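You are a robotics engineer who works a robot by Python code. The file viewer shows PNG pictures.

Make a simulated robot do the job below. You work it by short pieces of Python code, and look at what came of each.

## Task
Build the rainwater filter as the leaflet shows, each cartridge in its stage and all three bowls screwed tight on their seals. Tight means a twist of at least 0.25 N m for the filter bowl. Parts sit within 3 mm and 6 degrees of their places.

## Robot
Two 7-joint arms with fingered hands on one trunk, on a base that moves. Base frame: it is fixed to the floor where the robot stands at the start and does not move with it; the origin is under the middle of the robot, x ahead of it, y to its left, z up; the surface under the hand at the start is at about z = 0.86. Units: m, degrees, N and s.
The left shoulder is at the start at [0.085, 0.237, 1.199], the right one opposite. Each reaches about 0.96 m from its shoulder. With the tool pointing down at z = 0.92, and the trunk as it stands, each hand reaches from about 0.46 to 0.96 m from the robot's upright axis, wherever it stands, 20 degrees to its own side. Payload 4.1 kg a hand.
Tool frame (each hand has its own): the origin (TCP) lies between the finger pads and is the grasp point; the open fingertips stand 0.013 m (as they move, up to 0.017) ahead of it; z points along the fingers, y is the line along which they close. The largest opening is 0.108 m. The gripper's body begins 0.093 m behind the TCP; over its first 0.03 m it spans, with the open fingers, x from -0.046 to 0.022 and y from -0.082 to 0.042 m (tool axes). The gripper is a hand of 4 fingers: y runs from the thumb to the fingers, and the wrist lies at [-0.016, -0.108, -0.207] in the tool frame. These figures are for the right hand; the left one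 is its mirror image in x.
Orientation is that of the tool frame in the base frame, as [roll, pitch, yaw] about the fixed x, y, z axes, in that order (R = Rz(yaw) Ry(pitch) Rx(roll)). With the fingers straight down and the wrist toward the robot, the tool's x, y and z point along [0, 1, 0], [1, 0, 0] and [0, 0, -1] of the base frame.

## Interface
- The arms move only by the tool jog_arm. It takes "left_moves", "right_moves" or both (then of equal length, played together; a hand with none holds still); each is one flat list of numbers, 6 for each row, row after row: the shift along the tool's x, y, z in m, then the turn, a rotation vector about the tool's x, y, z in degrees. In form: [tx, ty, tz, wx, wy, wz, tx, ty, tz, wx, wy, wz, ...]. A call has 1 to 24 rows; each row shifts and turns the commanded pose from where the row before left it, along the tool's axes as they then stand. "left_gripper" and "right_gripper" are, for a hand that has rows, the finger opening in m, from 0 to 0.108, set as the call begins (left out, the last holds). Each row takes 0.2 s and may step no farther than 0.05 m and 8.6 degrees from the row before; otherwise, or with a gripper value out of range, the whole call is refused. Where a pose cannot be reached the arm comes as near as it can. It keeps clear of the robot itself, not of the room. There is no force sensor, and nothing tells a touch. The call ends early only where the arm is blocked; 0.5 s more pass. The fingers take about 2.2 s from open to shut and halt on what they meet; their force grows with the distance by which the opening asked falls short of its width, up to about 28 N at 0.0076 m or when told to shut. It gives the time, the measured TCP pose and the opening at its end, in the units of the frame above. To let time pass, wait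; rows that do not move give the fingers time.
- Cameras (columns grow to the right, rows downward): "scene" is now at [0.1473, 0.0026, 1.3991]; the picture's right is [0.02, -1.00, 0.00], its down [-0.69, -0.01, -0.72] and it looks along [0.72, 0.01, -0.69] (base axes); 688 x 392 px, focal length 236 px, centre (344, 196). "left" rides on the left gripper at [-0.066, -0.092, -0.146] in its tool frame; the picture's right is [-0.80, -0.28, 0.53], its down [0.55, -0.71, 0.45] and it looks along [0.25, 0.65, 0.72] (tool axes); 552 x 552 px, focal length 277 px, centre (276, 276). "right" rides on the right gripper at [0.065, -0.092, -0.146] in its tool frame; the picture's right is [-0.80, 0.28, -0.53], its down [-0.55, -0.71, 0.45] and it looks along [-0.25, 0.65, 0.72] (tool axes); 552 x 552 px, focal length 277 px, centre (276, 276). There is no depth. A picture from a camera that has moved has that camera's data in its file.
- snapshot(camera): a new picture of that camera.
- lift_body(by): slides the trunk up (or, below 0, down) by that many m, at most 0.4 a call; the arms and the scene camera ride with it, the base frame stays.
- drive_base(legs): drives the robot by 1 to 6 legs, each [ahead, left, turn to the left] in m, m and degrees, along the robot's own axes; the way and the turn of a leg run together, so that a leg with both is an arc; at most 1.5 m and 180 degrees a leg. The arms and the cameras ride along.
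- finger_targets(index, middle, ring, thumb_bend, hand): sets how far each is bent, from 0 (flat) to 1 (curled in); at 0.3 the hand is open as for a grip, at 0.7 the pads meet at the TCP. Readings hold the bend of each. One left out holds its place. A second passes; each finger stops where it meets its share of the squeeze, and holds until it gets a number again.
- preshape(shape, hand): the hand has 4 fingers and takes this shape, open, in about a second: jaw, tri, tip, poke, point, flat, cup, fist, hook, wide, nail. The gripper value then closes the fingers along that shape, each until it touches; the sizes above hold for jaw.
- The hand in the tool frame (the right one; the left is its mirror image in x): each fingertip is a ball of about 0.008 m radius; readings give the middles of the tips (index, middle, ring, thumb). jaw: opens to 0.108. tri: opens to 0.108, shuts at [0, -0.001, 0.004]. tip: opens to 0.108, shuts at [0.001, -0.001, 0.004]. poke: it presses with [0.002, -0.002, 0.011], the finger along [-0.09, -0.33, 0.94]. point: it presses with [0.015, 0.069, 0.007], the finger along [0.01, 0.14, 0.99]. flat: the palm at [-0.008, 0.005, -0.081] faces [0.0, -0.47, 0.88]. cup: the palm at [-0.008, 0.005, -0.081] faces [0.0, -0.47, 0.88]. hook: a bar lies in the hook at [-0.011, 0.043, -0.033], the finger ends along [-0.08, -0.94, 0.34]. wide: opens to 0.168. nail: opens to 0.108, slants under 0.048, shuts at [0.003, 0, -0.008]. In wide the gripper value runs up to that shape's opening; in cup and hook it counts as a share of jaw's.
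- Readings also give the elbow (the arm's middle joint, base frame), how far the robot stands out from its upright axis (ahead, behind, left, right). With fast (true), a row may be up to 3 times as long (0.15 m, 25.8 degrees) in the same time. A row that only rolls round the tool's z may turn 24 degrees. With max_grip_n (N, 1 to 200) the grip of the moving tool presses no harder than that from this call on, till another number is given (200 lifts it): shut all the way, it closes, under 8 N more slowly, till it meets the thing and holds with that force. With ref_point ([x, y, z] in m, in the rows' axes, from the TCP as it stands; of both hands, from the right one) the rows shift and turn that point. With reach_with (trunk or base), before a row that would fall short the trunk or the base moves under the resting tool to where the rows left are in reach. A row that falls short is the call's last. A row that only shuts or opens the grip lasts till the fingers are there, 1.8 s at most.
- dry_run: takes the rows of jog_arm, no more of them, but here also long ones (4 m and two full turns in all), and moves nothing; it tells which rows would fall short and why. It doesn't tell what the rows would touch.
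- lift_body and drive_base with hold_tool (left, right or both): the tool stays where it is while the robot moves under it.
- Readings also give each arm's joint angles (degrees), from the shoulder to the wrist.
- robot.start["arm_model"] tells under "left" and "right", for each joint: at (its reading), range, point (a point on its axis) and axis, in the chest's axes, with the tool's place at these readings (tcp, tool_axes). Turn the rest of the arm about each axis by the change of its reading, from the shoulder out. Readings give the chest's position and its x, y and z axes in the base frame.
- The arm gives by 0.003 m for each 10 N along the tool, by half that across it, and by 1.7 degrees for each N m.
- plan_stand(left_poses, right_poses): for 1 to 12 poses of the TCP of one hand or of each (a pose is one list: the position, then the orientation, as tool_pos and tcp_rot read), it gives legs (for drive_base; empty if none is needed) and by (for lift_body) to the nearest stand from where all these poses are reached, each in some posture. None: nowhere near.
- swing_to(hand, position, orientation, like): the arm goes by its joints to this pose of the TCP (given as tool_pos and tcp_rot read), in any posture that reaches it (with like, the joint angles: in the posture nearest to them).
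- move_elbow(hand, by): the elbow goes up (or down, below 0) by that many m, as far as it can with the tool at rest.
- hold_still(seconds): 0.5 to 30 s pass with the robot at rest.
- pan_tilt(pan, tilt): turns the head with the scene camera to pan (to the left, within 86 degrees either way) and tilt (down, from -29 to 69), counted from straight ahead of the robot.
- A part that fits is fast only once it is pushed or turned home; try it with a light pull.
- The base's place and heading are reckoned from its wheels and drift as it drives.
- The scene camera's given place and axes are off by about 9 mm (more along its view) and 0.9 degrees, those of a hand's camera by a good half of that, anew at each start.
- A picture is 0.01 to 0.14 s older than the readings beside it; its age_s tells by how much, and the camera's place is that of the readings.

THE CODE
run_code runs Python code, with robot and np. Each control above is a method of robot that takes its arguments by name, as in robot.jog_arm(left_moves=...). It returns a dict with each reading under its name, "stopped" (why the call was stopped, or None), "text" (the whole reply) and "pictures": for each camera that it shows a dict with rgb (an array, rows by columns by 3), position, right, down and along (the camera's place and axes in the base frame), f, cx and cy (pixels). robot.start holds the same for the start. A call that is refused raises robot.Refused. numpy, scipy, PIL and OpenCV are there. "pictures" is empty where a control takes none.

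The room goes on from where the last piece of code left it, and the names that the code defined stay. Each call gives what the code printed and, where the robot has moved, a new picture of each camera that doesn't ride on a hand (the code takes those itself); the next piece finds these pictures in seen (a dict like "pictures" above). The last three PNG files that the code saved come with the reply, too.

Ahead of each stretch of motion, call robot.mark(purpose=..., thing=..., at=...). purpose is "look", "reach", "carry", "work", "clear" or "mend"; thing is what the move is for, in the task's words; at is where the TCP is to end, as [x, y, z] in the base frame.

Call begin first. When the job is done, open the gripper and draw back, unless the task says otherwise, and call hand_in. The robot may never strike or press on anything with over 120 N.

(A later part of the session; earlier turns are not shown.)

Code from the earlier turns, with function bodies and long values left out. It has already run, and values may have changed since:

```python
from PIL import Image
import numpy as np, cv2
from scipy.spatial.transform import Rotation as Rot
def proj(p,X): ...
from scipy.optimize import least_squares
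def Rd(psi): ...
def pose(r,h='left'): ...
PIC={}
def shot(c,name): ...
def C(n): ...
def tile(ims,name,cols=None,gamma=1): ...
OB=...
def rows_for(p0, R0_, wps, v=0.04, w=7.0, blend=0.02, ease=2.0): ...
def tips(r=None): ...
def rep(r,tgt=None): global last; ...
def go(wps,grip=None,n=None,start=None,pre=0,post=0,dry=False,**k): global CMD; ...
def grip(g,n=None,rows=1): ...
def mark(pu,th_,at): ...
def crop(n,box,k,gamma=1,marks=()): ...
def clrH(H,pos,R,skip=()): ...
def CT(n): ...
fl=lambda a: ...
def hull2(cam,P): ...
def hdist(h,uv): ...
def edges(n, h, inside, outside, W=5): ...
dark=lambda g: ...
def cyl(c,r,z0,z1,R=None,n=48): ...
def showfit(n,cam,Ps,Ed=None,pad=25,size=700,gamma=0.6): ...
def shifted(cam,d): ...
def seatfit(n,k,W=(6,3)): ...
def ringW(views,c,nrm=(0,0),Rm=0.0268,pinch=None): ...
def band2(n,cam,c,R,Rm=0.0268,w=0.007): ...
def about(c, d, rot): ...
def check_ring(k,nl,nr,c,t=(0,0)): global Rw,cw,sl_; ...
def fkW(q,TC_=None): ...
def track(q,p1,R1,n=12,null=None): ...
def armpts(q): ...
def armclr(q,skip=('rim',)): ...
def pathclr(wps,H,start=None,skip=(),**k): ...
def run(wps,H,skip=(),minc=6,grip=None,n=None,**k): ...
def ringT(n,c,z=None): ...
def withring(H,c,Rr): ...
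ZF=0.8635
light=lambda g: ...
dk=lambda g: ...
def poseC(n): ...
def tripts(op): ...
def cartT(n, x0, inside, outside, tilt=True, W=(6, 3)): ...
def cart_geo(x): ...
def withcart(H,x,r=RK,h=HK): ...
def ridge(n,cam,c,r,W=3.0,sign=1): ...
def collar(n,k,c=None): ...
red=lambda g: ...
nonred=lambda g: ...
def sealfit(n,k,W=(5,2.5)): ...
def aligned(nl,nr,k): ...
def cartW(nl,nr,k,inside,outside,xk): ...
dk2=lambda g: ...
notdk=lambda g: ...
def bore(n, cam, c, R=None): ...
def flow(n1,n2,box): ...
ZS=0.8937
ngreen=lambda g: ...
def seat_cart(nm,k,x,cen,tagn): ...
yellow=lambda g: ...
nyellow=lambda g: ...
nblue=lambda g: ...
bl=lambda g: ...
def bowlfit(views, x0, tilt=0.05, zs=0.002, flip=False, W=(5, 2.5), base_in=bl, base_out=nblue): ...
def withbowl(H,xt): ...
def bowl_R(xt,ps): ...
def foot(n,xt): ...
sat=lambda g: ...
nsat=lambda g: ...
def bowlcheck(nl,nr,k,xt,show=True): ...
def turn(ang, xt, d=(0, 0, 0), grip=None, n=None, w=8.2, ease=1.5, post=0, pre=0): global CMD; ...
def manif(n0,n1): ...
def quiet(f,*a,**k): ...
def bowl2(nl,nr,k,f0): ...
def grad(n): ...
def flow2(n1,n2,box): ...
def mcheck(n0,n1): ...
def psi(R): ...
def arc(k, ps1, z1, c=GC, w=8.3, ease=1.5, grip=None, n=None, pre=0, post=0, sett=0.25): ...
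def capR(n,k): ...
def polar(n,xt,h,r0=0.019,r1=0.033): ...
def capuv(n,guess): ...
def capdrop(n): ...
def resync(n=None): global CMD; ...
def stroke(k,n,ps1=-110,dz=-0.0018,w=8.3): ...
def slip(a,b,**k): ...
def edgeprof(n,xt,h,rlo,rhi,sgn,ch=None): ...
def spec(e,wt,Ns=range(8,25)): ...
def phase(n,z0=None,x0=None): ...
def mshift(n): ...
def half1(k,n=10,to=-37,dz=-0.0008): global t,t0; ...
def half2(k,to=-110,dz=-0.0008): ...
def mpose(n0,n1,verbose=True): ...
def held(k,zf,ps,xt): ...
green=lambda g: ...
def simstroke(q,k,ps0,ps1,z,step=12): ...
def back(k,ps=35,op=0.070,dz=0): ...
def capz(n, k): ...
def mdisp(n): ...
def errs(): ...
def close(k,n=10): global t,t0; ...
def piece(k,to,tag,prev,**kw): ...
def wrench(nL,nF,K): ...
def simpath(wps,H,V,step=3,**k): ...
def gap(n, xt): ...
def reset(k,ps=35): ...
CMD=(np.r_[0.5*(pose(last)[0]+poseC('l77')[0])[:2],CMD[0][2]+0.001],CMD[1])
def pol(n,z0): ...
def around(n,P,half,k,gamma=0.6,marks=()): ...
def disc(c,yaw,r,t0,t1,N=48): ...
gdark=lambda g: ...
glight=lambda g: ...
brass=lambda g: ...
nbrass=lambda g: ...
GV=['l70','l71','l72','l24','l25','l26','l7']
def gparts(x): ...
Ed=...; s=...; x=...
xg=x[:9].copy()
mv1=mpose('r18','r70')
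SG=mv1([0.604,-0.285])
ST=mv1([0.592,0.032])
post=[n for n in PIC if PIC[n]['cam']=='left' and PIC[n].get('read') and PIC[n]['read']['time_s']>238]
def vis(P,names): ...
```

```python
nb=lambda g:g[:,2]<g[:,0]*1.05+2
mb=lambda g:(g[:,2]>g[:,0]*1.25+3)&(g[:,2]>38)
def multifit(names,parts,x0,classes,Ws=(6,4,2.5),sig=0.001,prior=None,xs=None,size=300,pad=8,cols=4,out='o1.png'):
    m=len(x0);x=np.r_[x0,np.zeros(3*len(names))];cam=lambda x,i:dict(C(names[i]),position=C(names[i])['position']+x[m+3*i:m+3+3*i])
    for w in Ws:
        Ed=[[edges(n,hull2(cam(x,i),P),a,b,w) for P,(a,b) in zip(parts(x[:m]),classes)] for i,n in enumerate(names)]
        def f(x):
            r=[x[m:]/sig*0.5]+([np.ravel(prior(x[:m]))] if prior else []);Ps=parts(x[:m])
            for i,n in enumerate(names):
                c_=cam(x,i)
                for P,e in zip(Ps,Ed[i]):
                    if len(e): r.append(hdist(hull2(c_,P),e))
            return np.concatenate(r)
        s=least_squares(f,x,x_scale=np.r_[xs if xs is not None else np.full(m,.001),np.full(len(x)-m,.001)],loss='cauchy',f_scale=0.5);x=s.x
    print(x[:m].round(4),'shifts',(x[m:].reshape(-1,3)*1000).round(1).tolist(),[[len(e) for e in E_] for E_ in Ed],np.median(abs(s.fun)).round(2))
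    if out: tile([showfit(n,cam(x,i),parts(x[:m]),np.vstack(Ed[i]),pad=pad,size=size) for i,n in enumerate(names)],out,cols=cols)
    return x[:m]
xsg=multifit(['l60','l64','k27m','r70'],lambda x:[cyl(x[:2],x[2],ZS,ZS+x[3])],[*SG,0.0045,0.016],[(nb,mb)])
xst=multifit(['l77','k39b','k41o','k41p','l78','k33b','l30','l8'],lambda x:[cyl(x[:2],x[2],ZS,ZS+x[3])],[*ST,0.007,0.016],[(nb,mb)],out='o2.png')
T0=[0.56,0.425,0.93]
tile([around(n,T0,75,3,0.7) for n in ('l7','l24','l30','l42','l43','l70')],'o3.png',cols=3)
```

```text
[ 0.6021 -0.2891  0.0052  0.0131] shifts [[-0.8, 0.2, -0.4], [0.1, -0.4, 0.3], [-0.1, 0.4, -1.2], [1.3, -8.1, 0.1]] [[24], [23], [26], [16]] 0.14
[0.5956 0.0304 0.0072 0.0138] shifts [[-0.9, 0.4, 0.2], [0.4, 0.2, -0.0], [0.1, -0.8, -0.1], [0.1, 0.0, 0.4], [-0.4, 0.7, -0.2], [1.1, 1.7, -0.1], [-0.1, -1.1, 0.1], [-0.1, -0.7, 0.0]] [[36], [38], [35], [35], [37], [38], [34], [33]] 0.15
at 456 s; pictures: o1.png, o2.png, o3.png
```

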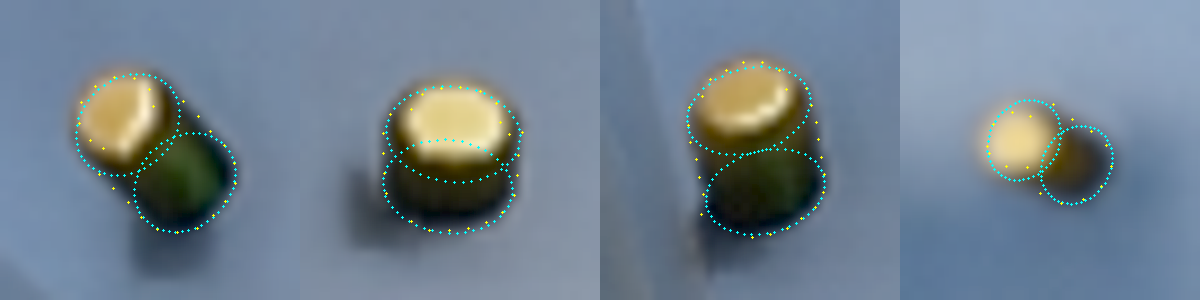

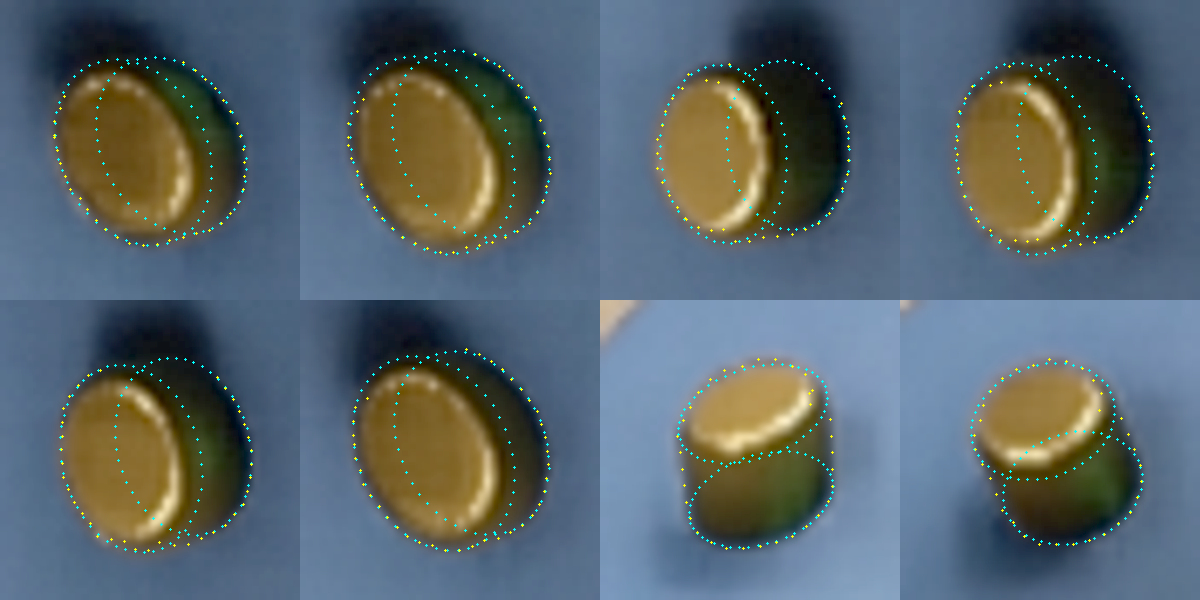

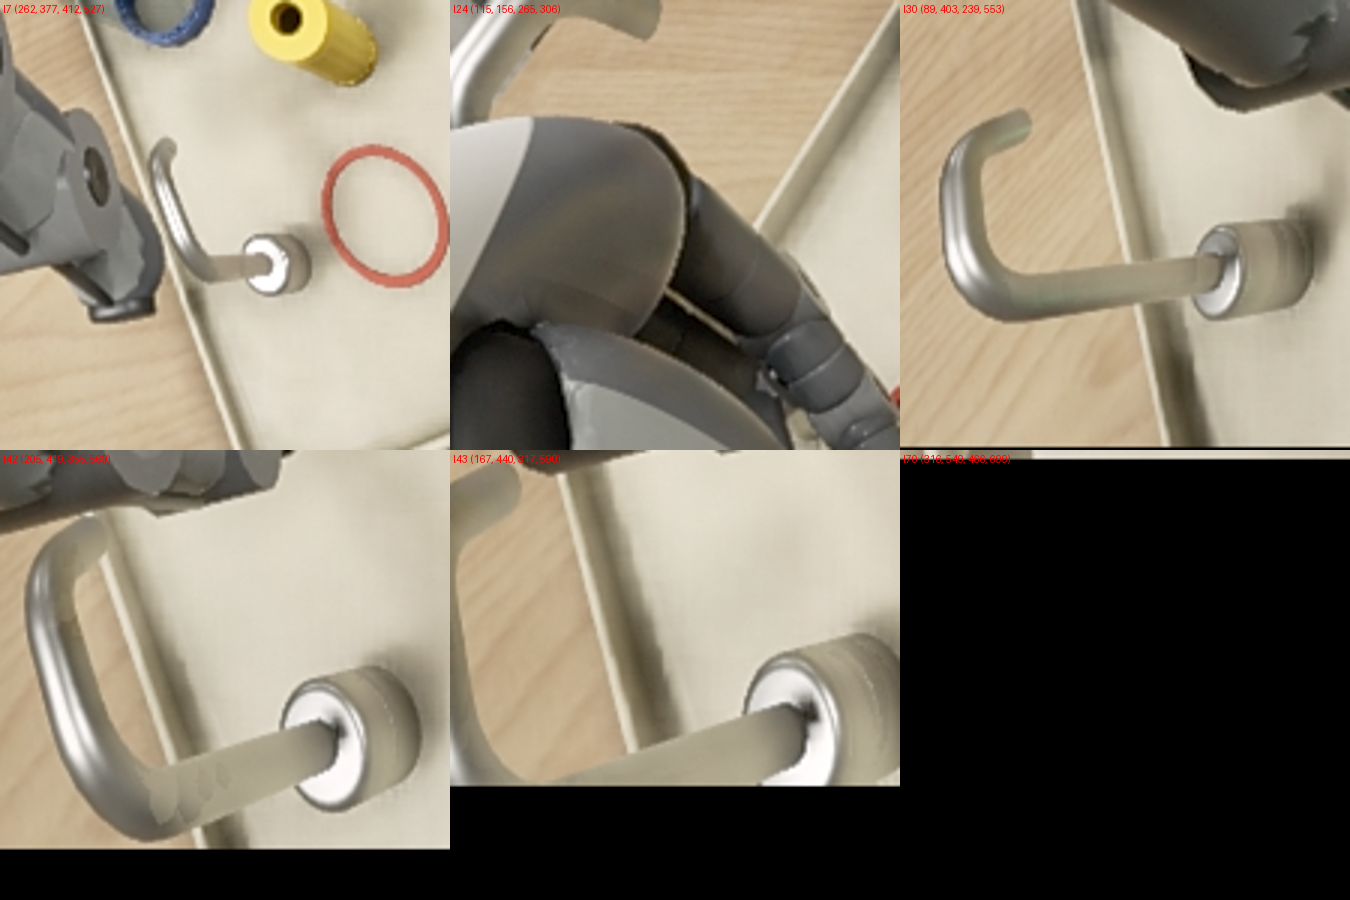

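```python
print(tripts(0.02).round(3))
pr,Rr=pose(last,'right');print(pr,Rr.round(2),C('r78')['position'])
```

```text
[[-0.009  0.019 -0.085  0.014]
 [-0.009  0.02  -0.076  0.013]
 [-0.009  0.022 -0.067  0.012]
 [-0.009  0.023 -0.058  0.012]
 [-0.009  0.025 -0.049  0.011]
 [-0.009  0.026 -0.04   0.01 ]
 [-0.009  0.026 -0.04   0.01 ]
 [-0.009  0.024 -0.031  0.01 ]
 [-0.009  0.023 -0.021  0.009]
 [-0.009  0.021 -0.012  0.009]
 [-0.009  0.019 -0.002  0.009]
 [-0.009  0.018  0.007  0.008]
 [ 0.01   0.019 -0.085  0.014]
 [ 0.01   0.02  -0.076  0.013]
 [ 0.01   0.022 -0.067  0.012]
 [ 0.01   0.023 -0.058  0.012]
 [ 0.01   0.025 -0.049  0.011]
 [ 0.01   0.026 -0.04   0.01 ]
 [ 0.01   0.026 -0.04   0.01 ]
 [ 0.01   0.024 -0.031  0.01 ]
 [ 0.01   0.023 -0.021  0.009]
 [ 0.01   0.021 -0.012  0.009]
 [ 0.01   0.019 -0.002  0.009]
 [ 0.01   0.018  0.007  0.008]
 [ 0.028 -0.006 -0.056  0.008]
 [ 0.028 -0.003 -0.053  0.008]
 [ 0.028 -0.    -0.05   0.008]
 [ 0.028  0.002 -0.048  0.009]
 [ 0.028  0.005 -0.045  0.009]
 [ 0.028  0.008 -0.042  0.009]
 [ 0.028  0.008 -0.042  0.009]
 [ 0.028  0.013 -0.042  0.009]
 [ 0.028  0.018 -0.042  0.009]
 [ 0.028  0.022 -0.042  0.01 ]
 [ 0.028  0.027 -0.042  0.01 ]
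 [ 0.028  0.032 -0.042  0.01 ]
 [ 0.028  0.032 -0.042  0.01 ]
 [ 0.028  0.029 -0.051  0.011]
 [ 0.028  0.027 -0.059  0.012]
 [ 0.028  0.024 -0.068  0.012]
 [ 0.028  0.022 -0.076  0.013]
 [ 0.028  0.019 -0.085  0.014]
 [ 0.003 -0.037 -0.1    0.021]
 [ 0.003 -0.036 -0.09   0.02 ]
 [ 0.003 -0.035 -0.081  0.019]
 [ 0.004 -0.034 -0.071  0.017]
 [ 0.004 -0.032 -0.062  0.016]
 [ 0.004 -0.031 -0.052  0.015]
 [ 0.004 -0.031 -0.052  0.015]
 [ 0.004 -0.028 -0.041  0.014]
 [ 0.004 -0.026 -0.029  0.013]
 [ 0.004 -0.023 -0.018  0.012]
 [ 0.004 -0.02  -0.006  0.011]
 [ 0.004 -0.018  0.005  0.01 ]
 [-0.008 -0.045 -0.108  0.015]
 [-0.008 -0.029 -0.108  0.015]
 [-0.008 -0.012 -0.108  0.015]
 [-0.008  0.004 -0.108  0.015]
 [-0.008  0.02  -0.108  0.015]
 [-0.008 -0.068 -0.13   0.018]
 [-0.008 -0.051 -0.13   0.018]
 [-0.008 -0.034 -0.13   0.018]
 [-0.008 -0.017 -0.13   0.018]
 [-0.008  0.    -0.13   0.018]
 [ 0.012 -0.045 -0.108  0.015]
 [ 0.012 -0.029 -0.108  0.015]
 [ 0.012 -0.012 -0.108  0.015]
 [ 0.012  0.004 -0.108  0.015]
 [ 0.012  0.02  -0.108  0.015]
 [ 0.012 -0.068 -0.13   0.018]
 [ 0.012 -0.051 -0.13   0.018]
 [ 0.012 -0.034 -0.13   0.018]
 [ 0.012 -0.017 -0.13   0.018]
 [ 0.012  0.    -0.13   0.018]
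 [ 0.032 -0.045 -0.108  0.015]
 [ 0.032 -0.029 -0.108  0.015]
 [ 0.032 -0.012 -0.108  0.015]
 [ 0.032  0.004 -0.108  0.015]
 [ 0.032  0.02  -0.108  0.015]
 [ 0.032 -0.068 -0.13   0.018]
 [ 0.032 -0.051 -0.13   0.018]
 [ 0.032 -0.034 -0.13   0.018]
 [ 0.032 -0.017 -0.13   0.018]
 [ 0.032  0.    -0.13   0.018]
 [-0.066 -0.092 -0.146  0.028]]
[ 0.5506 -0.4583  1.0766] [[ 0.32  0.89 -0.31]
 [ 0.71 -0.01  0.7 ]
 [ 0.63 -0.45 -0.64]] [ 0.5367 -0.5071  1.2511]
at 456 s; pictures: none, as the robot has not moved
```

```python
SGp=np.array([0.6018,-0.2891]);STp=np.array([0.5958,0.0303]);YM=1.0
HR=tripts(0.108).copy();HR[:,0]*=-1
HR=np.vstack([HR,[[-0.028,y_,z_,0.011] for y_,z_ in ((0.062,0.0),(0.055,-0.02),(0.048,-0.042),(0.033,-0.065))]])
def RH(p=None,R=None):
    p0,R0_=pose(last,'right');p=p0 if p is None else p;R=R0_ if R is None else R;return np.c_[p+HR[:,:3]@R.T,HR[:,3]]
def dRH(H,p,R,S=None):
    S=RH() if S is None else S;P=p+H[:,:3]@R.T;d=np.linalg.norm(P[:,None]-S[None,:,:3],axis=2)-H[:,3,None]-S[None,:,3];return round(d.min()*1000)
def lean(ps,roll,pitch=0): return Rd(ps)@Rot.from_euler('yx',[roll,pitch],degrees=True).as_matrix()
q0=np.array(last['left_joint angles'])
for roll in (0,5,10,15):
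  for dz in (0.004,0.01):
    R=lean(YM,roll);p=np.r_[SGp,ZS+0.045+dz];q=track(track(q0,np.array([0.58,-0.1,1.08]),Rd(-10),20),p,R,20)
    print(roll,dz,'z axis',R[:,2].round(2),clrH(tripts(0.02),p,R),clrH(tripts(0.04),p,R),'right hand',dRH(tripts(0.02),p,R),dRH(tripts(0.02),p+[0,0,0.05],R),dRH(tripts(0.02),p+[0,0,0.13],R),q.round(),armclr(q))
```

```text
0 0.004 z axis [ 0.  0. -1.] (9, 'A') (9, 'A') right hand 65 72 106 [ 102.  -10. -111.   68.   67.  -61.  115.] (48, 'A')
0 0.01 z axis [ 0.  0. -1.] (9, 'A') (9, 'A') right hand 65 75 105 [ 102.  -10. -111.   69.   68.  -62.  115.] (54, 'A')
5 0.004 z axis [-0.    0.09 -1.  ] (14, 'A') (14, 'A') right hand 54 59 95 [ 102.  -14. -112.   63.   72.  -64.  109.] (54, 'A')
5 0.01 z axis [-0.    0.09 -1.  ] (14, 'A') (14, 'A') right hand 53 61 94 [ 103.  -14. -112.   63.   73.  -64.  109.] (60, 'A')
10 0.004 z axis [-0.    0.17 -0.98] (19, 'A') (19, 'A') right hand 44 45 86 [ 102.  -18. -113.   56.   77.  -67.  102.] (61, 'A')
10 0.01 z axis [-0.    0.17 -0.98] (19, 'A') (19, 'A') right hand 43 47 85 [ 103.  -18. -112.   57.   77.  -68.  102.] (66, 'A')
15 0.004 z axis [-0.    0.26 -0.97] (24, 'A') (24, 'A') right hand 37 33 78 [ 102.  -23. -114.   48.   80.  -71.   95.] (67, 'A')
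15 0.01 z axis [-0.    0.26 -0.97] (24, 'A') (24, 'A') right hand 35 34 77 [ 103.  -22. -113.   49.   80.  -71.   95.] (72, 'A')
at 456 s; pictures: none, as the robot has not moved
```

```python
G=np.array([0.7947,0.436]);Rg=lean(2.2,8);p0=CMD[0].copy()
gz=ZF+0.050;hv=np.r_[G,gz]-Rg[:,2]*0.0+np.array([0,0,0.047])
w1=[(p0+[0,0,0.066],CMD[1])]
w2=[(np.array([0.574,0.02,1.056]),Rd(-62)),(np.array([0.59,0.17,1.06]),Rd(-25)),(hv+[-0.04,-0.05,0.05],Rg),(hv,Rg)]
V=[0.025,0.048,0.048,0.048,0.03]
OB['gauge']=(*G,0.0225,0.93)
simpath(w1+w2,tripts(0.07),V,w=8.3)
print(pathclr(w1+w2,tripts(0.07),skip=('Cc','c3'),v=V,w=8.3))
rows=rows_for(*CMD,w1+w2,v=V,w=8.3);print(len(rows),robot.dry_run(left_moves=fl(rows[:24]))['text'])
```

```text
2 [ 0.577 -0.043  1.027] -84 [ 112.   34. -134.  104.   31.   11.   70.] (6, 'Cc') (89, 'leaf2')
5 [0.575 0.008 1.054] -66 [ 113.   45. -131.  115.   33.   -4.   76.] (26, 'Cc') (117, 'leaf0')
8 [0.583 0.1   1.058] -42 [ 109.   58. -129.  124.   32.  -22.   86.] (75, 'leaf0') (157, 'leaf0')
11 [0.613 0.2   1.053] -21 [ 107.   67. -131.  124.   33.  -31.   93.] (83, 'white') (197, 'leaf0')
14 [0.696 0.308 1.028] -8 [ 105.   65. -135.  108.   40.  -29.   91.] (73, 'white') (178, 'tap0')
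17 [0.767 0.401 0.995] 2 [  99.   58. -138.   88.   51.  -23.   87.] (51, 'gauge') (130, 'tap5')
20 [0.795 0.436 0.961] 2 [  94.   54. -140.   76.   57.  -15.   83.] (22, 'gauge') (97, 'tap5')
rows 21 hand (7, 'B', array([ 0.577, -0.043,  0.982])) arm (81, 'leaf1', array([ 0.577, -0.043,  0.985])) q [  94.   54. -140.   76.   57.  -15.   82.]
7
21 every row is in reach
left fingertips at the last pose, as now bent (base frame): [[0.41, -0.204, 0.958], [0.412, -0.223, 0.961], [0.46, -0.231, 1.026], [0.495, -0.219, 0.961]]
at 456 s; pictures: scene
```

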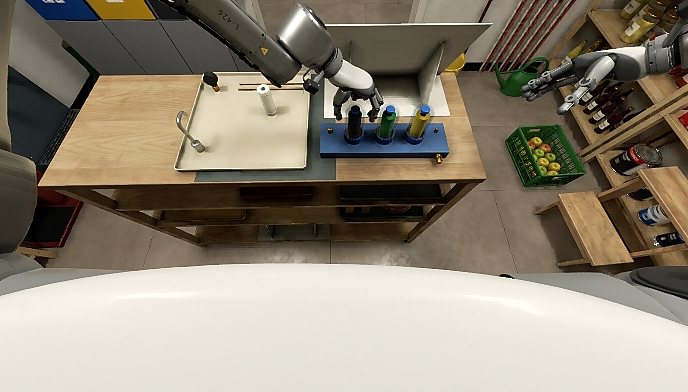

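```python
mark('reach','gauge',np.r_[G,gz])
go(w1+w2,start=CMD,v=V,w=8.3);shot('left','l80');shot('right','r80');shot('scene','s80')
def gmodel(foot,R):
    # gauge with its foot centre at foot and axes R (x: dial, z: up)
    d=disc(np.array([0,0,xg[6]]),0,xg[3],xg[4],xg[5]);s_=cyl([0,0],xg[7],0,xg[8]);return [foot+d@R.T,foot+s_@R.T]
gcls=[(gdark,glight),(brass,nbrass)]
x=multifit(['l80'],lambda x:gmodel(np.r_[x[:2],ZF+x[3]],Rot.from_euler('z',x[2]).as_matrix()),[*G,0.038,0],gcls,xs=[.001,.001,.02,.001],sig=1e-5,prior=lambda x:[x[3]/0.001],size=600,pad=25,cols=1)
print(np.degrees(x[2]),poseC('l80')[0],mpose('r61','r80')(SGp));crop('r80',(0,220,280,400),4,0.7).save('o2.png')
```

```text
t 461.6 stop None p [0.7936 0.4363 0.9635] rpy [179.8  -8.   92.3] grip 0.0708 q [85.7, 59.0, -121.7, 77.8, 56.7, -25.5, 70.7] elb [0.39  0.473 1.351] err [-1.1  0.3  3. ] [ 0.01 -0.2   0.07]
[0.7948 0.4344 0.0336 0.0023] shifts [[0.0, 0.0, -0.0]] [[63, 22]] 0.09
manifold shift mm [-0.3  -0.16] turn -0.03 res 0.14 5
1.9259693086597196 [0.7939 0.4363 0.9632] [ 0.6014 -0.2893]
at 462 s; pictures: scene, o1.png, o2.png
```

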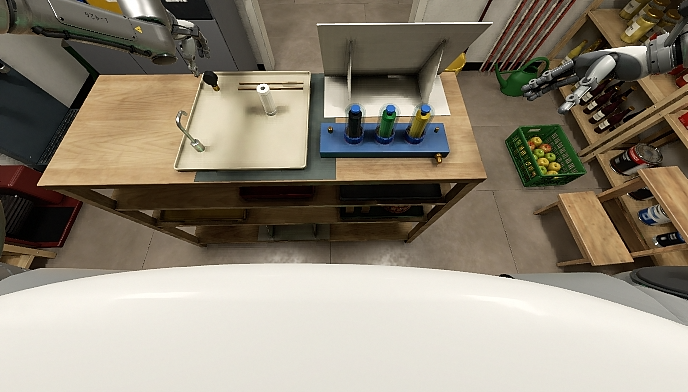

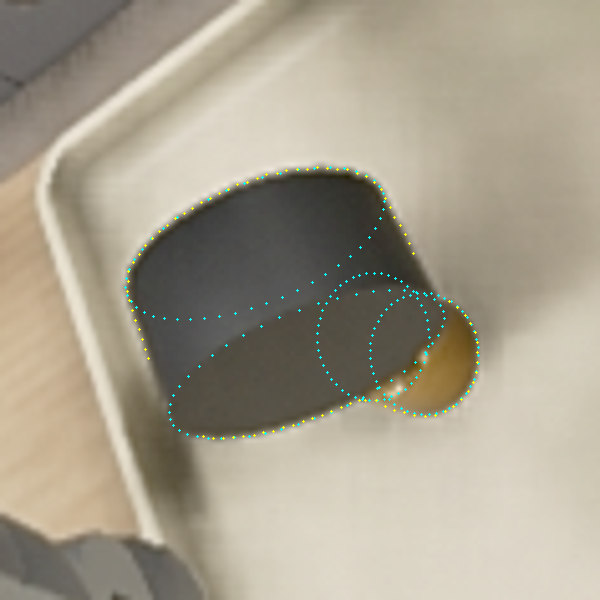

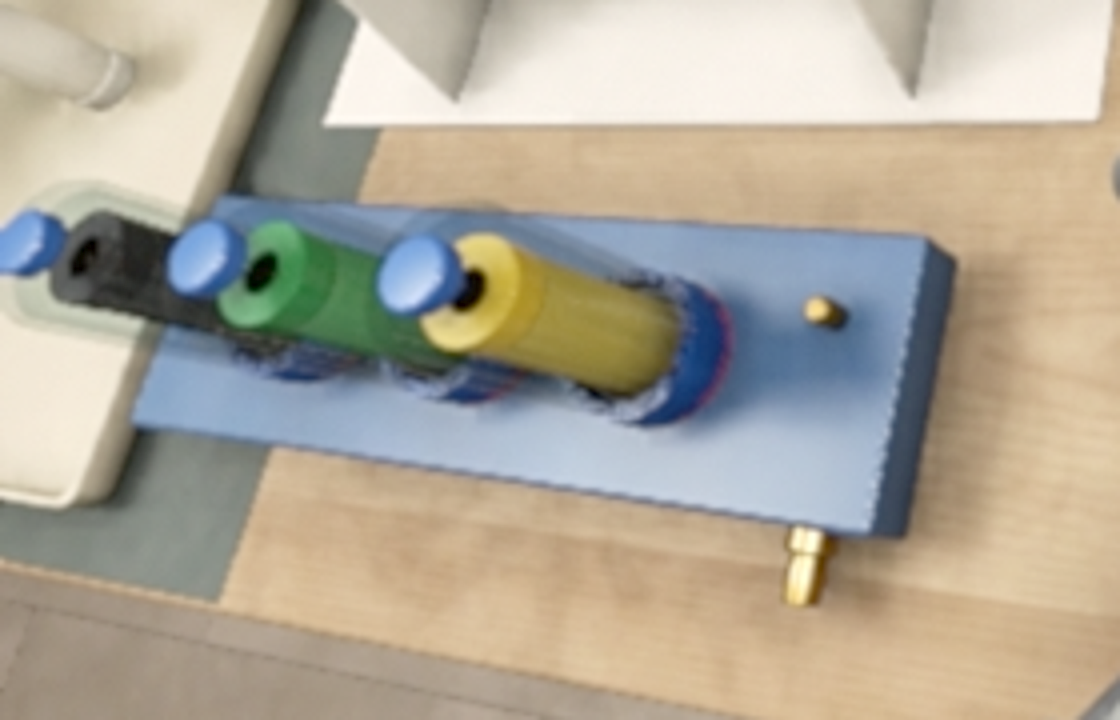

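```python
pc,Rc=poseC('l80');dc=np.r_[x[:2],ZF+x[3]+xg[6]];GT=np.array([0.002,0,0.005])
tg=CMD[0]+(dc-Rg@GT-pc);print(tg)
run([(tg,Rg)],tripts(0.044),skip=('gauge',),v=0.016,grip=0.044,post=1) if False else None
print(pathclr([(tg,Rg)],tripts(0.044),skip=('gauge',),v=0.016))
go([(tg,Rg)],start=CMD,v=0.016,grip=0.044);shot('left','l81')
def gtool(n,x0,tilt=0.05,out='o1.png',Ws=(6,4,2.5),cls=None,yawp=0.03):
    # gauge in the tool frame: disc centre, and turn from its nominal attitude
    cam=CT(n);R0_=lean(0,8).T
    def parts(x):
        R=Rot.from_rotvec(x[3:6]).as_matrix()@R0_;return gmodel(x[:3]-R[:,2]*xg[6],R)
    x=np.array(x0,float)
    for w in Ws:
        Ed=[edges(n,hull2(cam,P),a,b,w) for P,(a,b) in zip(parts(x),cls or gcls)]
        s=least_squares(lambda x:np.concatenate([hdist(hull2(cam,P),e) for P,e in zip(parts(x),Ed) if len(e)]+[(x[3:5]-x0[3:5])/tilt,[(x[5]-x0[5])/yawp]]),x,x_scale=[.001]*3+[.02]*3,loss='cauchy',f_scale=0.5);x=s.x
    R=Rot.from_rotvec(x[3:6]).as_matrix()@R0_
    print('gauge in tool',x[:3].round(4),np.degrees(x[3:]).round(1),[len(e) for e in Ed],np.median(abs(s.fun)).round(2))
    return x,x[:3]-R[:,2]*xg[6],R,showfit(n,cam,parts(x),np.vstack(Ed),pad=22,size=700)
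xq,ft,Rq,im=gtool('l81',np.r_[GT,0,0,0],tilt=0.002);print(tips());tile([im,crop('l81',(200,200,420,420),3.1,0.7)],'o1.png')
```

```text
[0.7957 0.4314 0.9127]
rows 6 hand (99, 'white', array([0.796, 0.431, 0.913])) arm (56, 'tap5', array([0.796, 0.431, 0.913])) q [  80.   55. -121.   72.   54.  -23.   73.]
56
t 463.3 stop None p [0.7949 0.4312 0.9173] rpy [179.8  -8.   92.3] grip 0.0438 q [79.8, 55.6, -120.2, 72.9, 51.1, -23.5, 75.2] elb [0.4   0.463 1.311] err [-0.9 -0.2  4.6] [ 0.01 -0.2   0.07]
gauge in tool [0.0008 0.0004 0.005 ] [0.  0.  0.6] [57, 30] 0.12
[[-0.0094  0.0287  0.0045]
 [ 0.0089  0.0298  0.0037]
 [ 0.0275 -0.0073 -0.0597]
 [ 0.0021 -0.0304  0.0028]]
at 463 s; pictures: scene, o1.png
```

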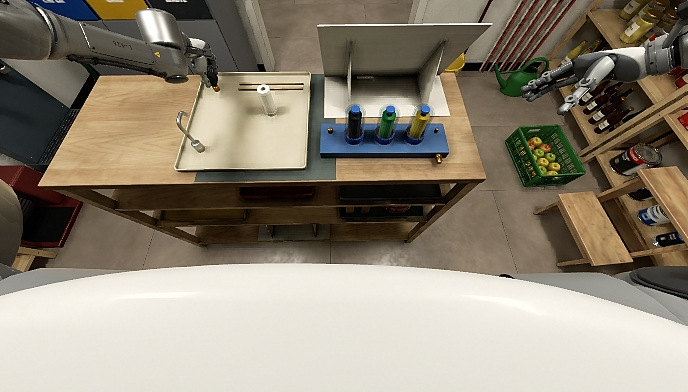

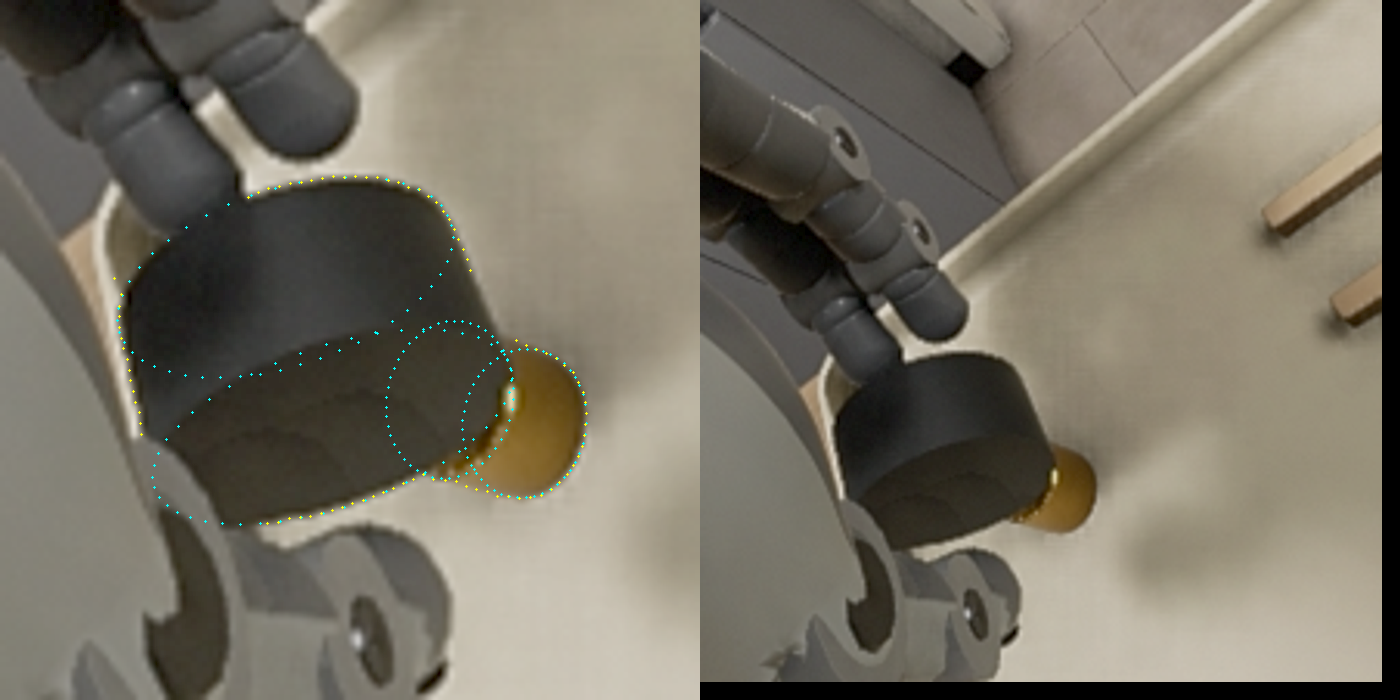

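```python
grip(0.0,n=7);shot('left','l82');xq,ft,Rq,im=gtool('l82',xq,tilt=0.05);tile([im,crop('l82',(200,200,420,420),3.1,0.7)],'o1.png')
```

```text
t 465.2 stop None p [0.7952 0.4309 0.9171] rpy [179.8  -8.   92.3] grip 0.0153 q [79.7, 55.6, -120.1, 72.9, 51.0, -23.4, 75.3] elb [0.4   0.463 1.311] err [-0.5 -0.5  4.4] [ 0.01 -0.2   0.07]
[[-0.009   0.0147  0.0051]
 [ 0.0087  0.0144  0.0037]
 [ 0.0273 -0.0087 -0.0638]
 [ 0.002  -0.0188  0.0021]] [0.65, 0.66, 0.98, 0.62]
gauge in tool [ 0.0009 -0.0015  0.0044] [-2.1  0.8  0.2] [22, 29] 0.11
at 465 s; pictures: scene, o1.png
```

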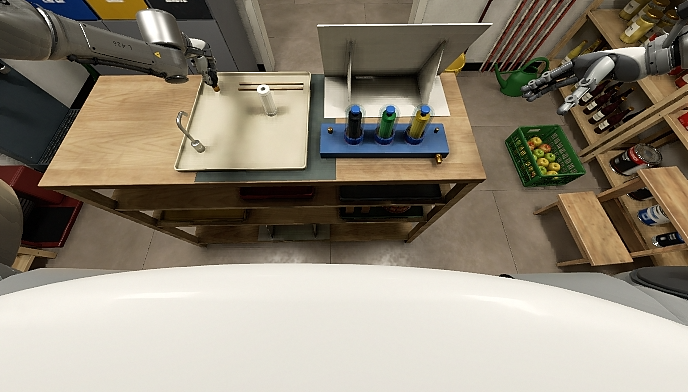

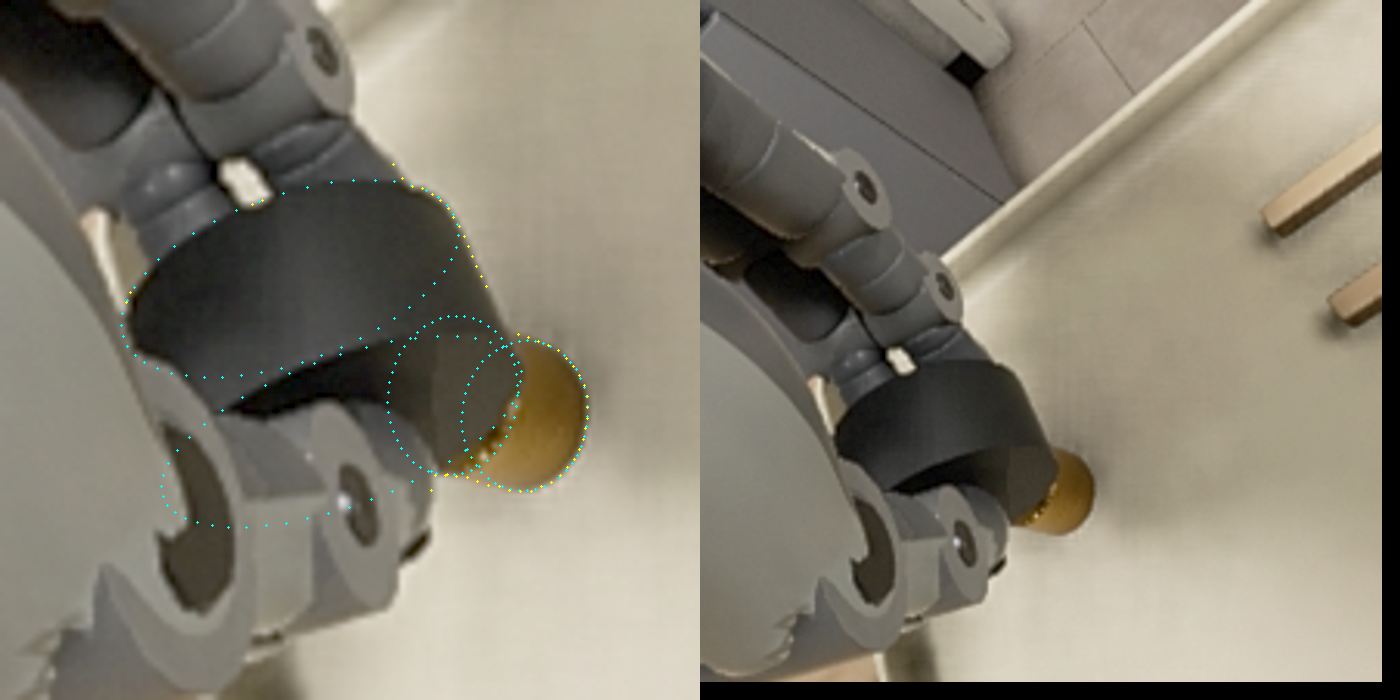

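```python
OB.pop('gauge',None)
def ghold(foot,yaw,ft,Rq):
    R=Rot.from_euler('z',yaw,degrees=True).as_matrix()@Rq.T;return np.array(foot)-R@ft,R
Hg=np.vstack([tripts(0.016),[[*xq[:3],0.0225]],[[*(ft+Rq[:,2]*0.008),0.012]]])
p0=CMD[0].copy();pe,Re=ghold(np.r_[SGp,ZS+0.026],YM,ft,Rq);print(pe,Rot.from_matrix(lean(YM,8).T@Re).as_rotvec(degrees=True))
wps=[(p0+[-0.005,0,0.05],CMD[1]),(np.array([0.70,0.33,1.06]),CMD[1]),(np.array([0.60,0.14,1.092]),Re),(np.array([0.592,-0.22,1.092]),Re),(pe+[0,-0.004,0.095],Re),(pe,Re)]
V=[0.025,0.045,0.048,0.048,0.035,0.028]
simpath(wps,Hg,V);print(pathclr(wps,Hg,skip=('rim',),v=V))
rows=rows_for(*CMD,wps,v=V);print(len(rows));print(robot.dry_run(left_moves=fl(rows[:24]))['text'])
rows2=rows_for(*CMD,wps,v=0.12,ease=0);print(len(rows2));print(robot.dry_run(left_moves=fl(rows2[:24]))['text'])
```

```text
[ 0.6035 -0.2905  0.9688] [ 2.0667 -0.7576 -0.1834]
2 [0.788 0.428 0.961] 2 [  87.   59. -122.   79.   57.  -26.   72.] (133, 'white') (99, 'tap5')
5 [0.721 0.353 1.038] 2 [  96.   68. -120.  104.   50.  -41.   82.] (101, 'white') (183, 'tap5')
8 [0.654 0.243 1.075] 2 [ 103.   65. -118.  121.   50.  -56.   94.] (64, 'white') (188, 'leaf0')
11 [0.6   0.116 1.092] 1 [ 107.   53. -113.  128.   56.  -67.  107.] (77, 'leaf0') (162, 'leaf0')
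14 [ 0.596 -0.025  1.092] 1 [ 110.   33. -106.  117.   65.  -72.  112.] (27, 'Cc') (163, 'leaf5')
17 [ 0.593 -0.166  1.092] 1 [ 112.   13. -101.   97.   74.  -74.  110.] (28, 'B') (175, 'leaf15')
20 [ 0.601 -0.278  1.07 ] 1 [111.  -5. -99.  70.  79. -74. 101.] (24, 'A') (166, 'leaf23')
23 [ 0.603 -0.292  0.996] 1 [ 105.  -12. -104.   62.   76.  -71.  101.] (24, 'A') (105, 'A')
25 [ 0.603 -0.291  0.969] 1 [ 102.  -14. -106.   60.   74.  -69.  102.] (21, 'A') (81, 'A')
rows 26 hand (16, 'A', array([ 0.599, -0.262,  1.076])) arm (61, 'tap5', array([0.795, 0.431, 0.919])) q [ 102.  -14. -106.   60.   74.  -69.  102.]
16
26
every row is in reach
left fingertips at the last pose, as now bent (base frame): [[0.663, 0.514, 0.99], [0.662, 0.496, 0.993], [0.682, 0.487, 1.064], [0.695, 0.504, 0.994]]
9
every row is in reach
left fingertips at the last pose, as now bent (base frame): [[0.663, 0.513, 0.963], [0.662, 0.495, 0.967], [0.682, 0.485, 1.037], [0.695, 0.502, 0.968]]
at 465 s; pictures: scene
```

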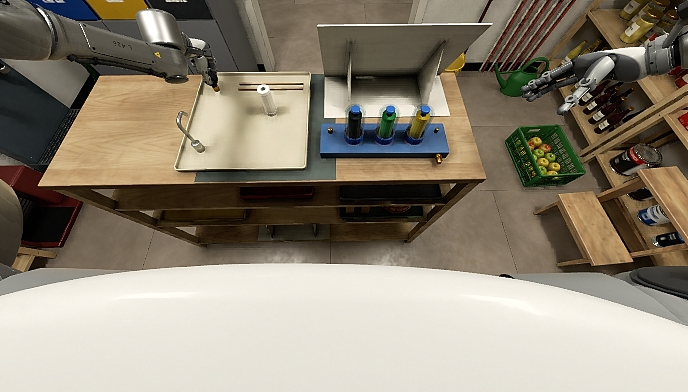

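```python
pe,Re=ghold(np.r_[SGp,ZS+0.032],YM,ft,Rq)
wps=[(p0+[-0.005,0,0.045],CMD[1]),(np.array([0.70,0.33,1.06]),CMD[1]),(np.array([0.60,0.14,1.092]),Re),(np.array([0.595,-0.245,1.092]),Re),(pe+[0,-0.004,0.085],Re),(pe,Re)]
V=[0.03,0.049,0.049,0.049,0.04,0.032];rows=rows_for(*CMD,wps,v=V);print(len(rows),np.linalg.norm(rows[:,:3],axis=1).max())
assert len(rows)<=24
mark('carry','gauge',pe-[0,0,0.032])
run(wps,Hg,skip=('rim',),v=V,grip=0.0,n=18);shot('left','l83');shot('right','r83')
xq,ft,Rq,im=gtool('l83',xq,tilt=0.05,cls=[(gdark,lambda g:(g[:,2]>70)&(g[:,2]>g[:,0]*1.25)),(brass,mb)]);print(tips())
tile([im,crop('r83',(120,220,260,360),5,0.7)],'o1.png');Image.fromarray(PIC['r83']['rgb']).save('o2.png')
```

```text
24 0.047821146298944295
rows 24 hand (19, 'A', array([ 0.599, -0.268,  1.075])) arm (62, 'tap5', array([0.795, 0.431, 0.92 ])) q [ 103.  -14. -106.   60.   75.  -70.  102.]
t 471.2 stop None p [ 0.6036 -0.2888  0.9776] rpy [-177.9   -7.4   91.2] grip 0.0122 q [98.9, -12.0, -100.4, 62.1, 67.4, -74.6, 101.6] elb [0.408 0.018 1.298] err [0.1 1.7 2.8] [0.15 0.06 0.01]
gauge in tool [ 0.0008 -0.0021  0.0062] [-2.  -0.2  0.2] [6, 12] 0.07
[[-0.0108  0.012   0.0036]
 [ 0.0096  0.0136  0.0043]
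 [ 0.0267 -0.0045 -0.071 ]
 [ 0.     -0.0179  0.0029]]
at 471 s; pictures: scene, o1.png, o2.png
```

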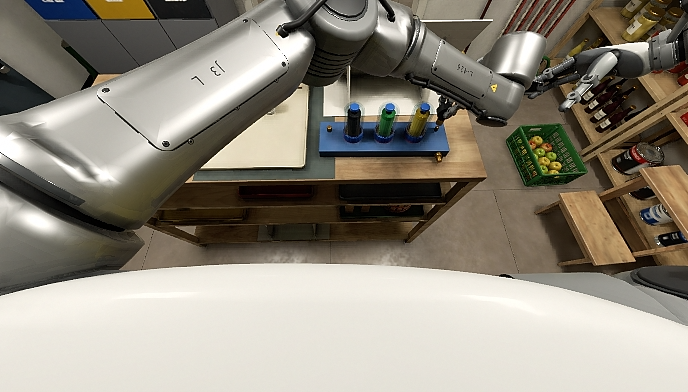

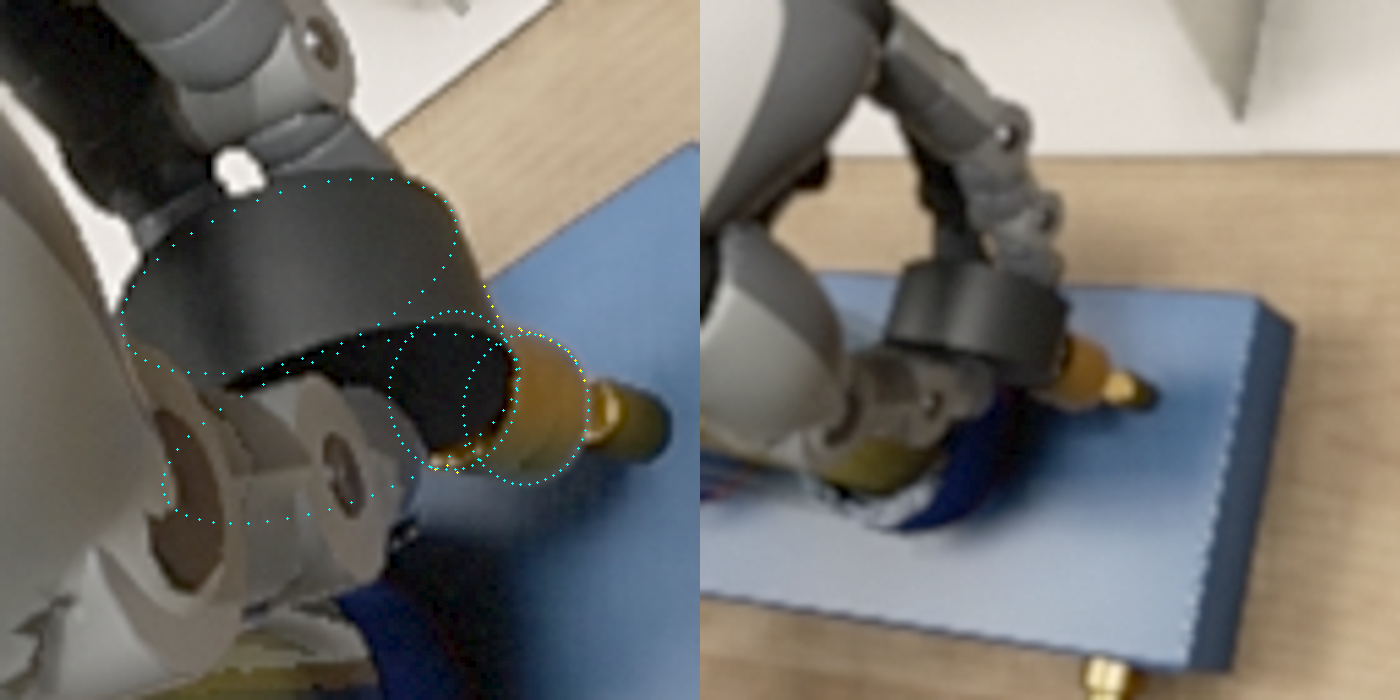

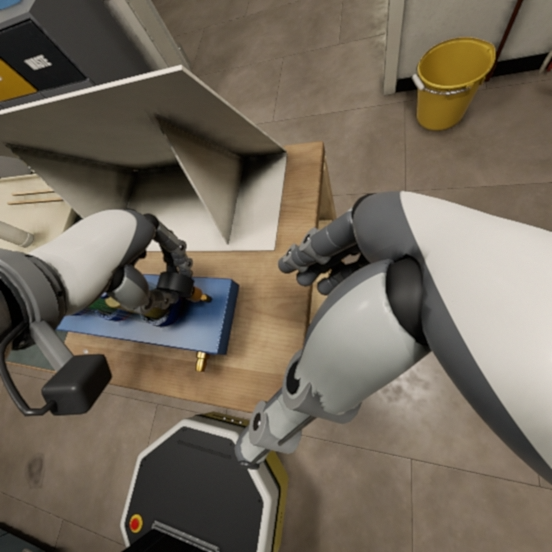

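```python
tile([crop('l82',(335,330,385,380),9,0.6),crop('l83',(335,330,385,380),9,0.6),crop('r83',(178,275,218,315),11.25,0.6)],'o1.png')
for b in ((338,336,362,366),(296,312,345,340),(318,312,346,345)):
    try: print(flow2('l82','l83',b))
    except Exception as e: print(e)
xs_=multifit(['l83'],lambda x:[cyl(x[:2],0.0051,ZS,ZS+0.0135)],SGp,[(nb,mb)],sig=1e-5,size=500,pad=14,cols=1,out='o2.png',Ws=(4,2.5))
pc,Rc=poseC('l83');print('foot by l82 hold',pc+Rc@gtool('l82',np.r_[0.0009,-0.0015,0.0044,-0.037,0.014,0.003])[1],'by l83',pc+Rc@ft)
```

```text
(array([-2.23, -3.35]), 0.37)
(array([1.3 , 0.09]), 0.91)
OpenCV(4.12.0) /io/opencv/modules/video/src/ecc.cpp:589: error: (-7:Iterations do not converge) The algorithm stopped before its convergence. The correlation is going to be minimized. Images may be uncorrelated or non-overlapped in function 'findTransformECC'

[ 0.6017 -0.2889] shifts [[-0.0, -0.0, -0.0]] [[16]] 0.06
gauge in tool [ 0.0009 -0.0016  0.0044] [-2.1  0.8 -0. ] [23, 29] 0.1
foot by l82 hold [ 0.6017 -0.2864  0.927 ] by l83 [ 0.6009 -0.287   0.9252]
at 471 s; pictures: o1.png, o2.png
```

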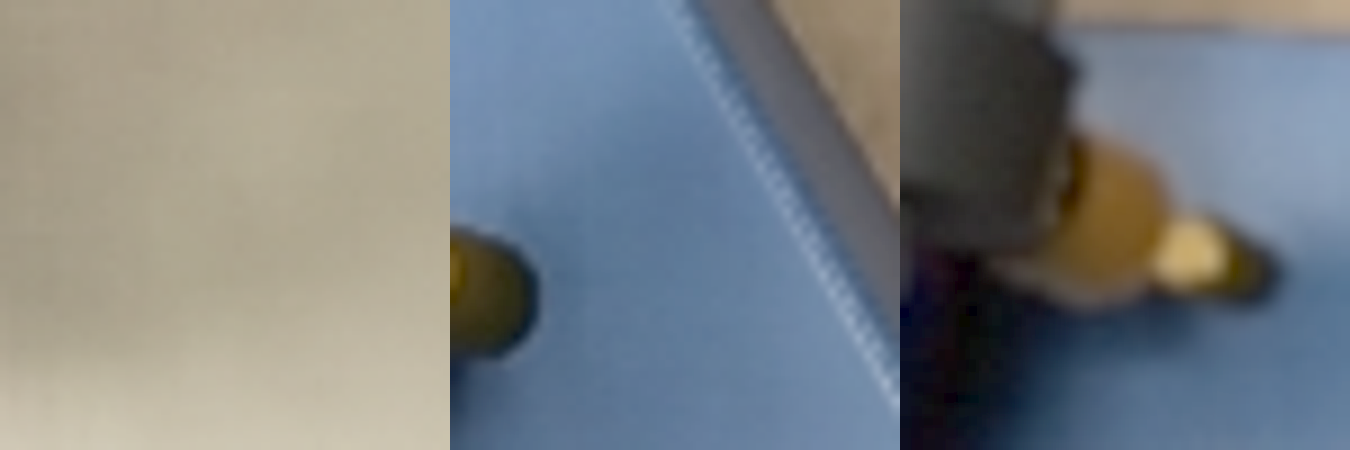

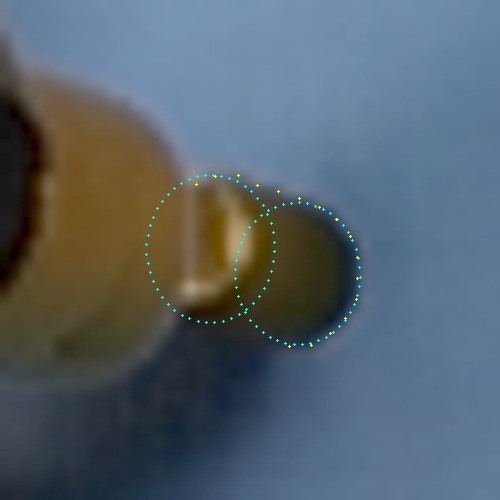

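```python
gd2=lambda g:(g.max(1)<88)&(g.max(1)-g.min(1)<14)
gout=lambda g:((g[:,2]>60)&(g[:,2]>g[:,0]*1.3))|((g[:,0]>105)&(g[:,0]>g[:,2]*1.25)&(g[:,2]>g[:,0]*0.45))|(g.min(1)>150)
br2=lambda g:(g[:,0]>g[:,2]*1.35+3)&(g[:,0]>30)
mb2=lambda g:(g[:,2]>g[:,0]*1.2+3)&(g[:,2]>24)
def gjoint(nl,nr,f0,R0_,stub=True,Ws=(3.5,2.5,2)):
    cams=[C(nl),C(nr)];names=[nl,nr]
    x=np.r_[f0,0,0,0,0,0,RSH[0]];st=cyl(SGp,0.0051,ZS,ZS+0.0135)
    def cm(x,i): return dict(cams[i],position=cams[i]['position']+np.r_[x[6+2*i:8+2*i],0])
    parts=lambda x:gmodel(x[:3],Rot.from_rotvec(x[3:6]).as_matrix()@R0_)+[st]
    for w in Ws:
        Ed=[]
        for i,n in enumerate(names):
            P=parts(x);h=[hull2(cm(x,i),p_) for p_ in P];E_=[edges(n,h[0],gd2,gout,w),edges(n,h[1],br2,mb2,w),edges(n,h[2],nb,mb,w)]
            # drop points that lie on or in a part that stands in front
            E_[1]=E_[1][hdist(h[0],E_[1])>1.5] if len(E_[1]) else E_[1]
            E_[1]=E_[1][hdist(h[2],E_[1])>1.0] if len(E_[1]) else E_[1]
            E_[2]=E_[2][hdist(h[1],E_[2])>1.5] if len(E_[2]) else E_[2]
            Ed.append(E_)
        def f(x):
            P=parts(x);r=[x[3:6]/0.03,x[6:8]/0.002,(x[8:10]-RSH[0])/0.002,[(x[2]-f0[2])/0.002]]
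            for i in range(2):
                for p_,e in zip(P,Ed[i]):
                    if len(e): r.append(hdist(hull2(cm(x,i),p_),e)*(1 if i==0 else 0.6))
            return np.concatenate(r)
        s=least_squares(f,x,x_scale=[.001]*3+[.02]*3+[.001]*4,loss='cauchy',f_scale=0.4);x=s.x
    R=Rot.from_rotvec(x[3:6]).as_matrix()@R0_;sd=np.sqrt(np.diag(np.linalg.inv(s.jac.T@s.jac)))*0.3
    print(nl,'foot off stub mm',((x[:2]-SGp)*1000).round(2),'over manifold',round((x[2]-ZS)*1000,1),'attitude',Rot.from_matrix(R).as_euler('xyz',degrees=True).round(1),'shifts',(x[6:]*1000).round(1),[[len(e) for e in E_] for E_ in Ed],'sd',(sd[:3]*1000).round(2),np.degrees(sd[3:6]).round(1))
    tile([showfit(n,cm(x,i),parts(x),np.vstack(Ed[i]),pad=6,size=700) for i,n in enumerate(names)],'o1.png');return x[:3],R
print(hdist(hull2(C('l83'),cyl(SGp,0.0051,ZS,ZS+0.0135)),np.array([[0.,0.]])))
RSH=[np.array([0.0013,-0.0081])]
fG,RG=gjoint('l83','r83',pc+Rc@ft,Rc@Rq)
```

```text
[483.5227]
l83 foot off stub mm [-1.74  1.05] over manifold 33.2 attitude [-0.6  1.4  1. ] shifts [ 0.1 -0.2  0.9 -6.1] [[31, 14, 15], [12, 10, 11]] sd [0.23 0.25 0.48] [0.2 0.3 0.4]
at 471 s; pictures: o1.png
```

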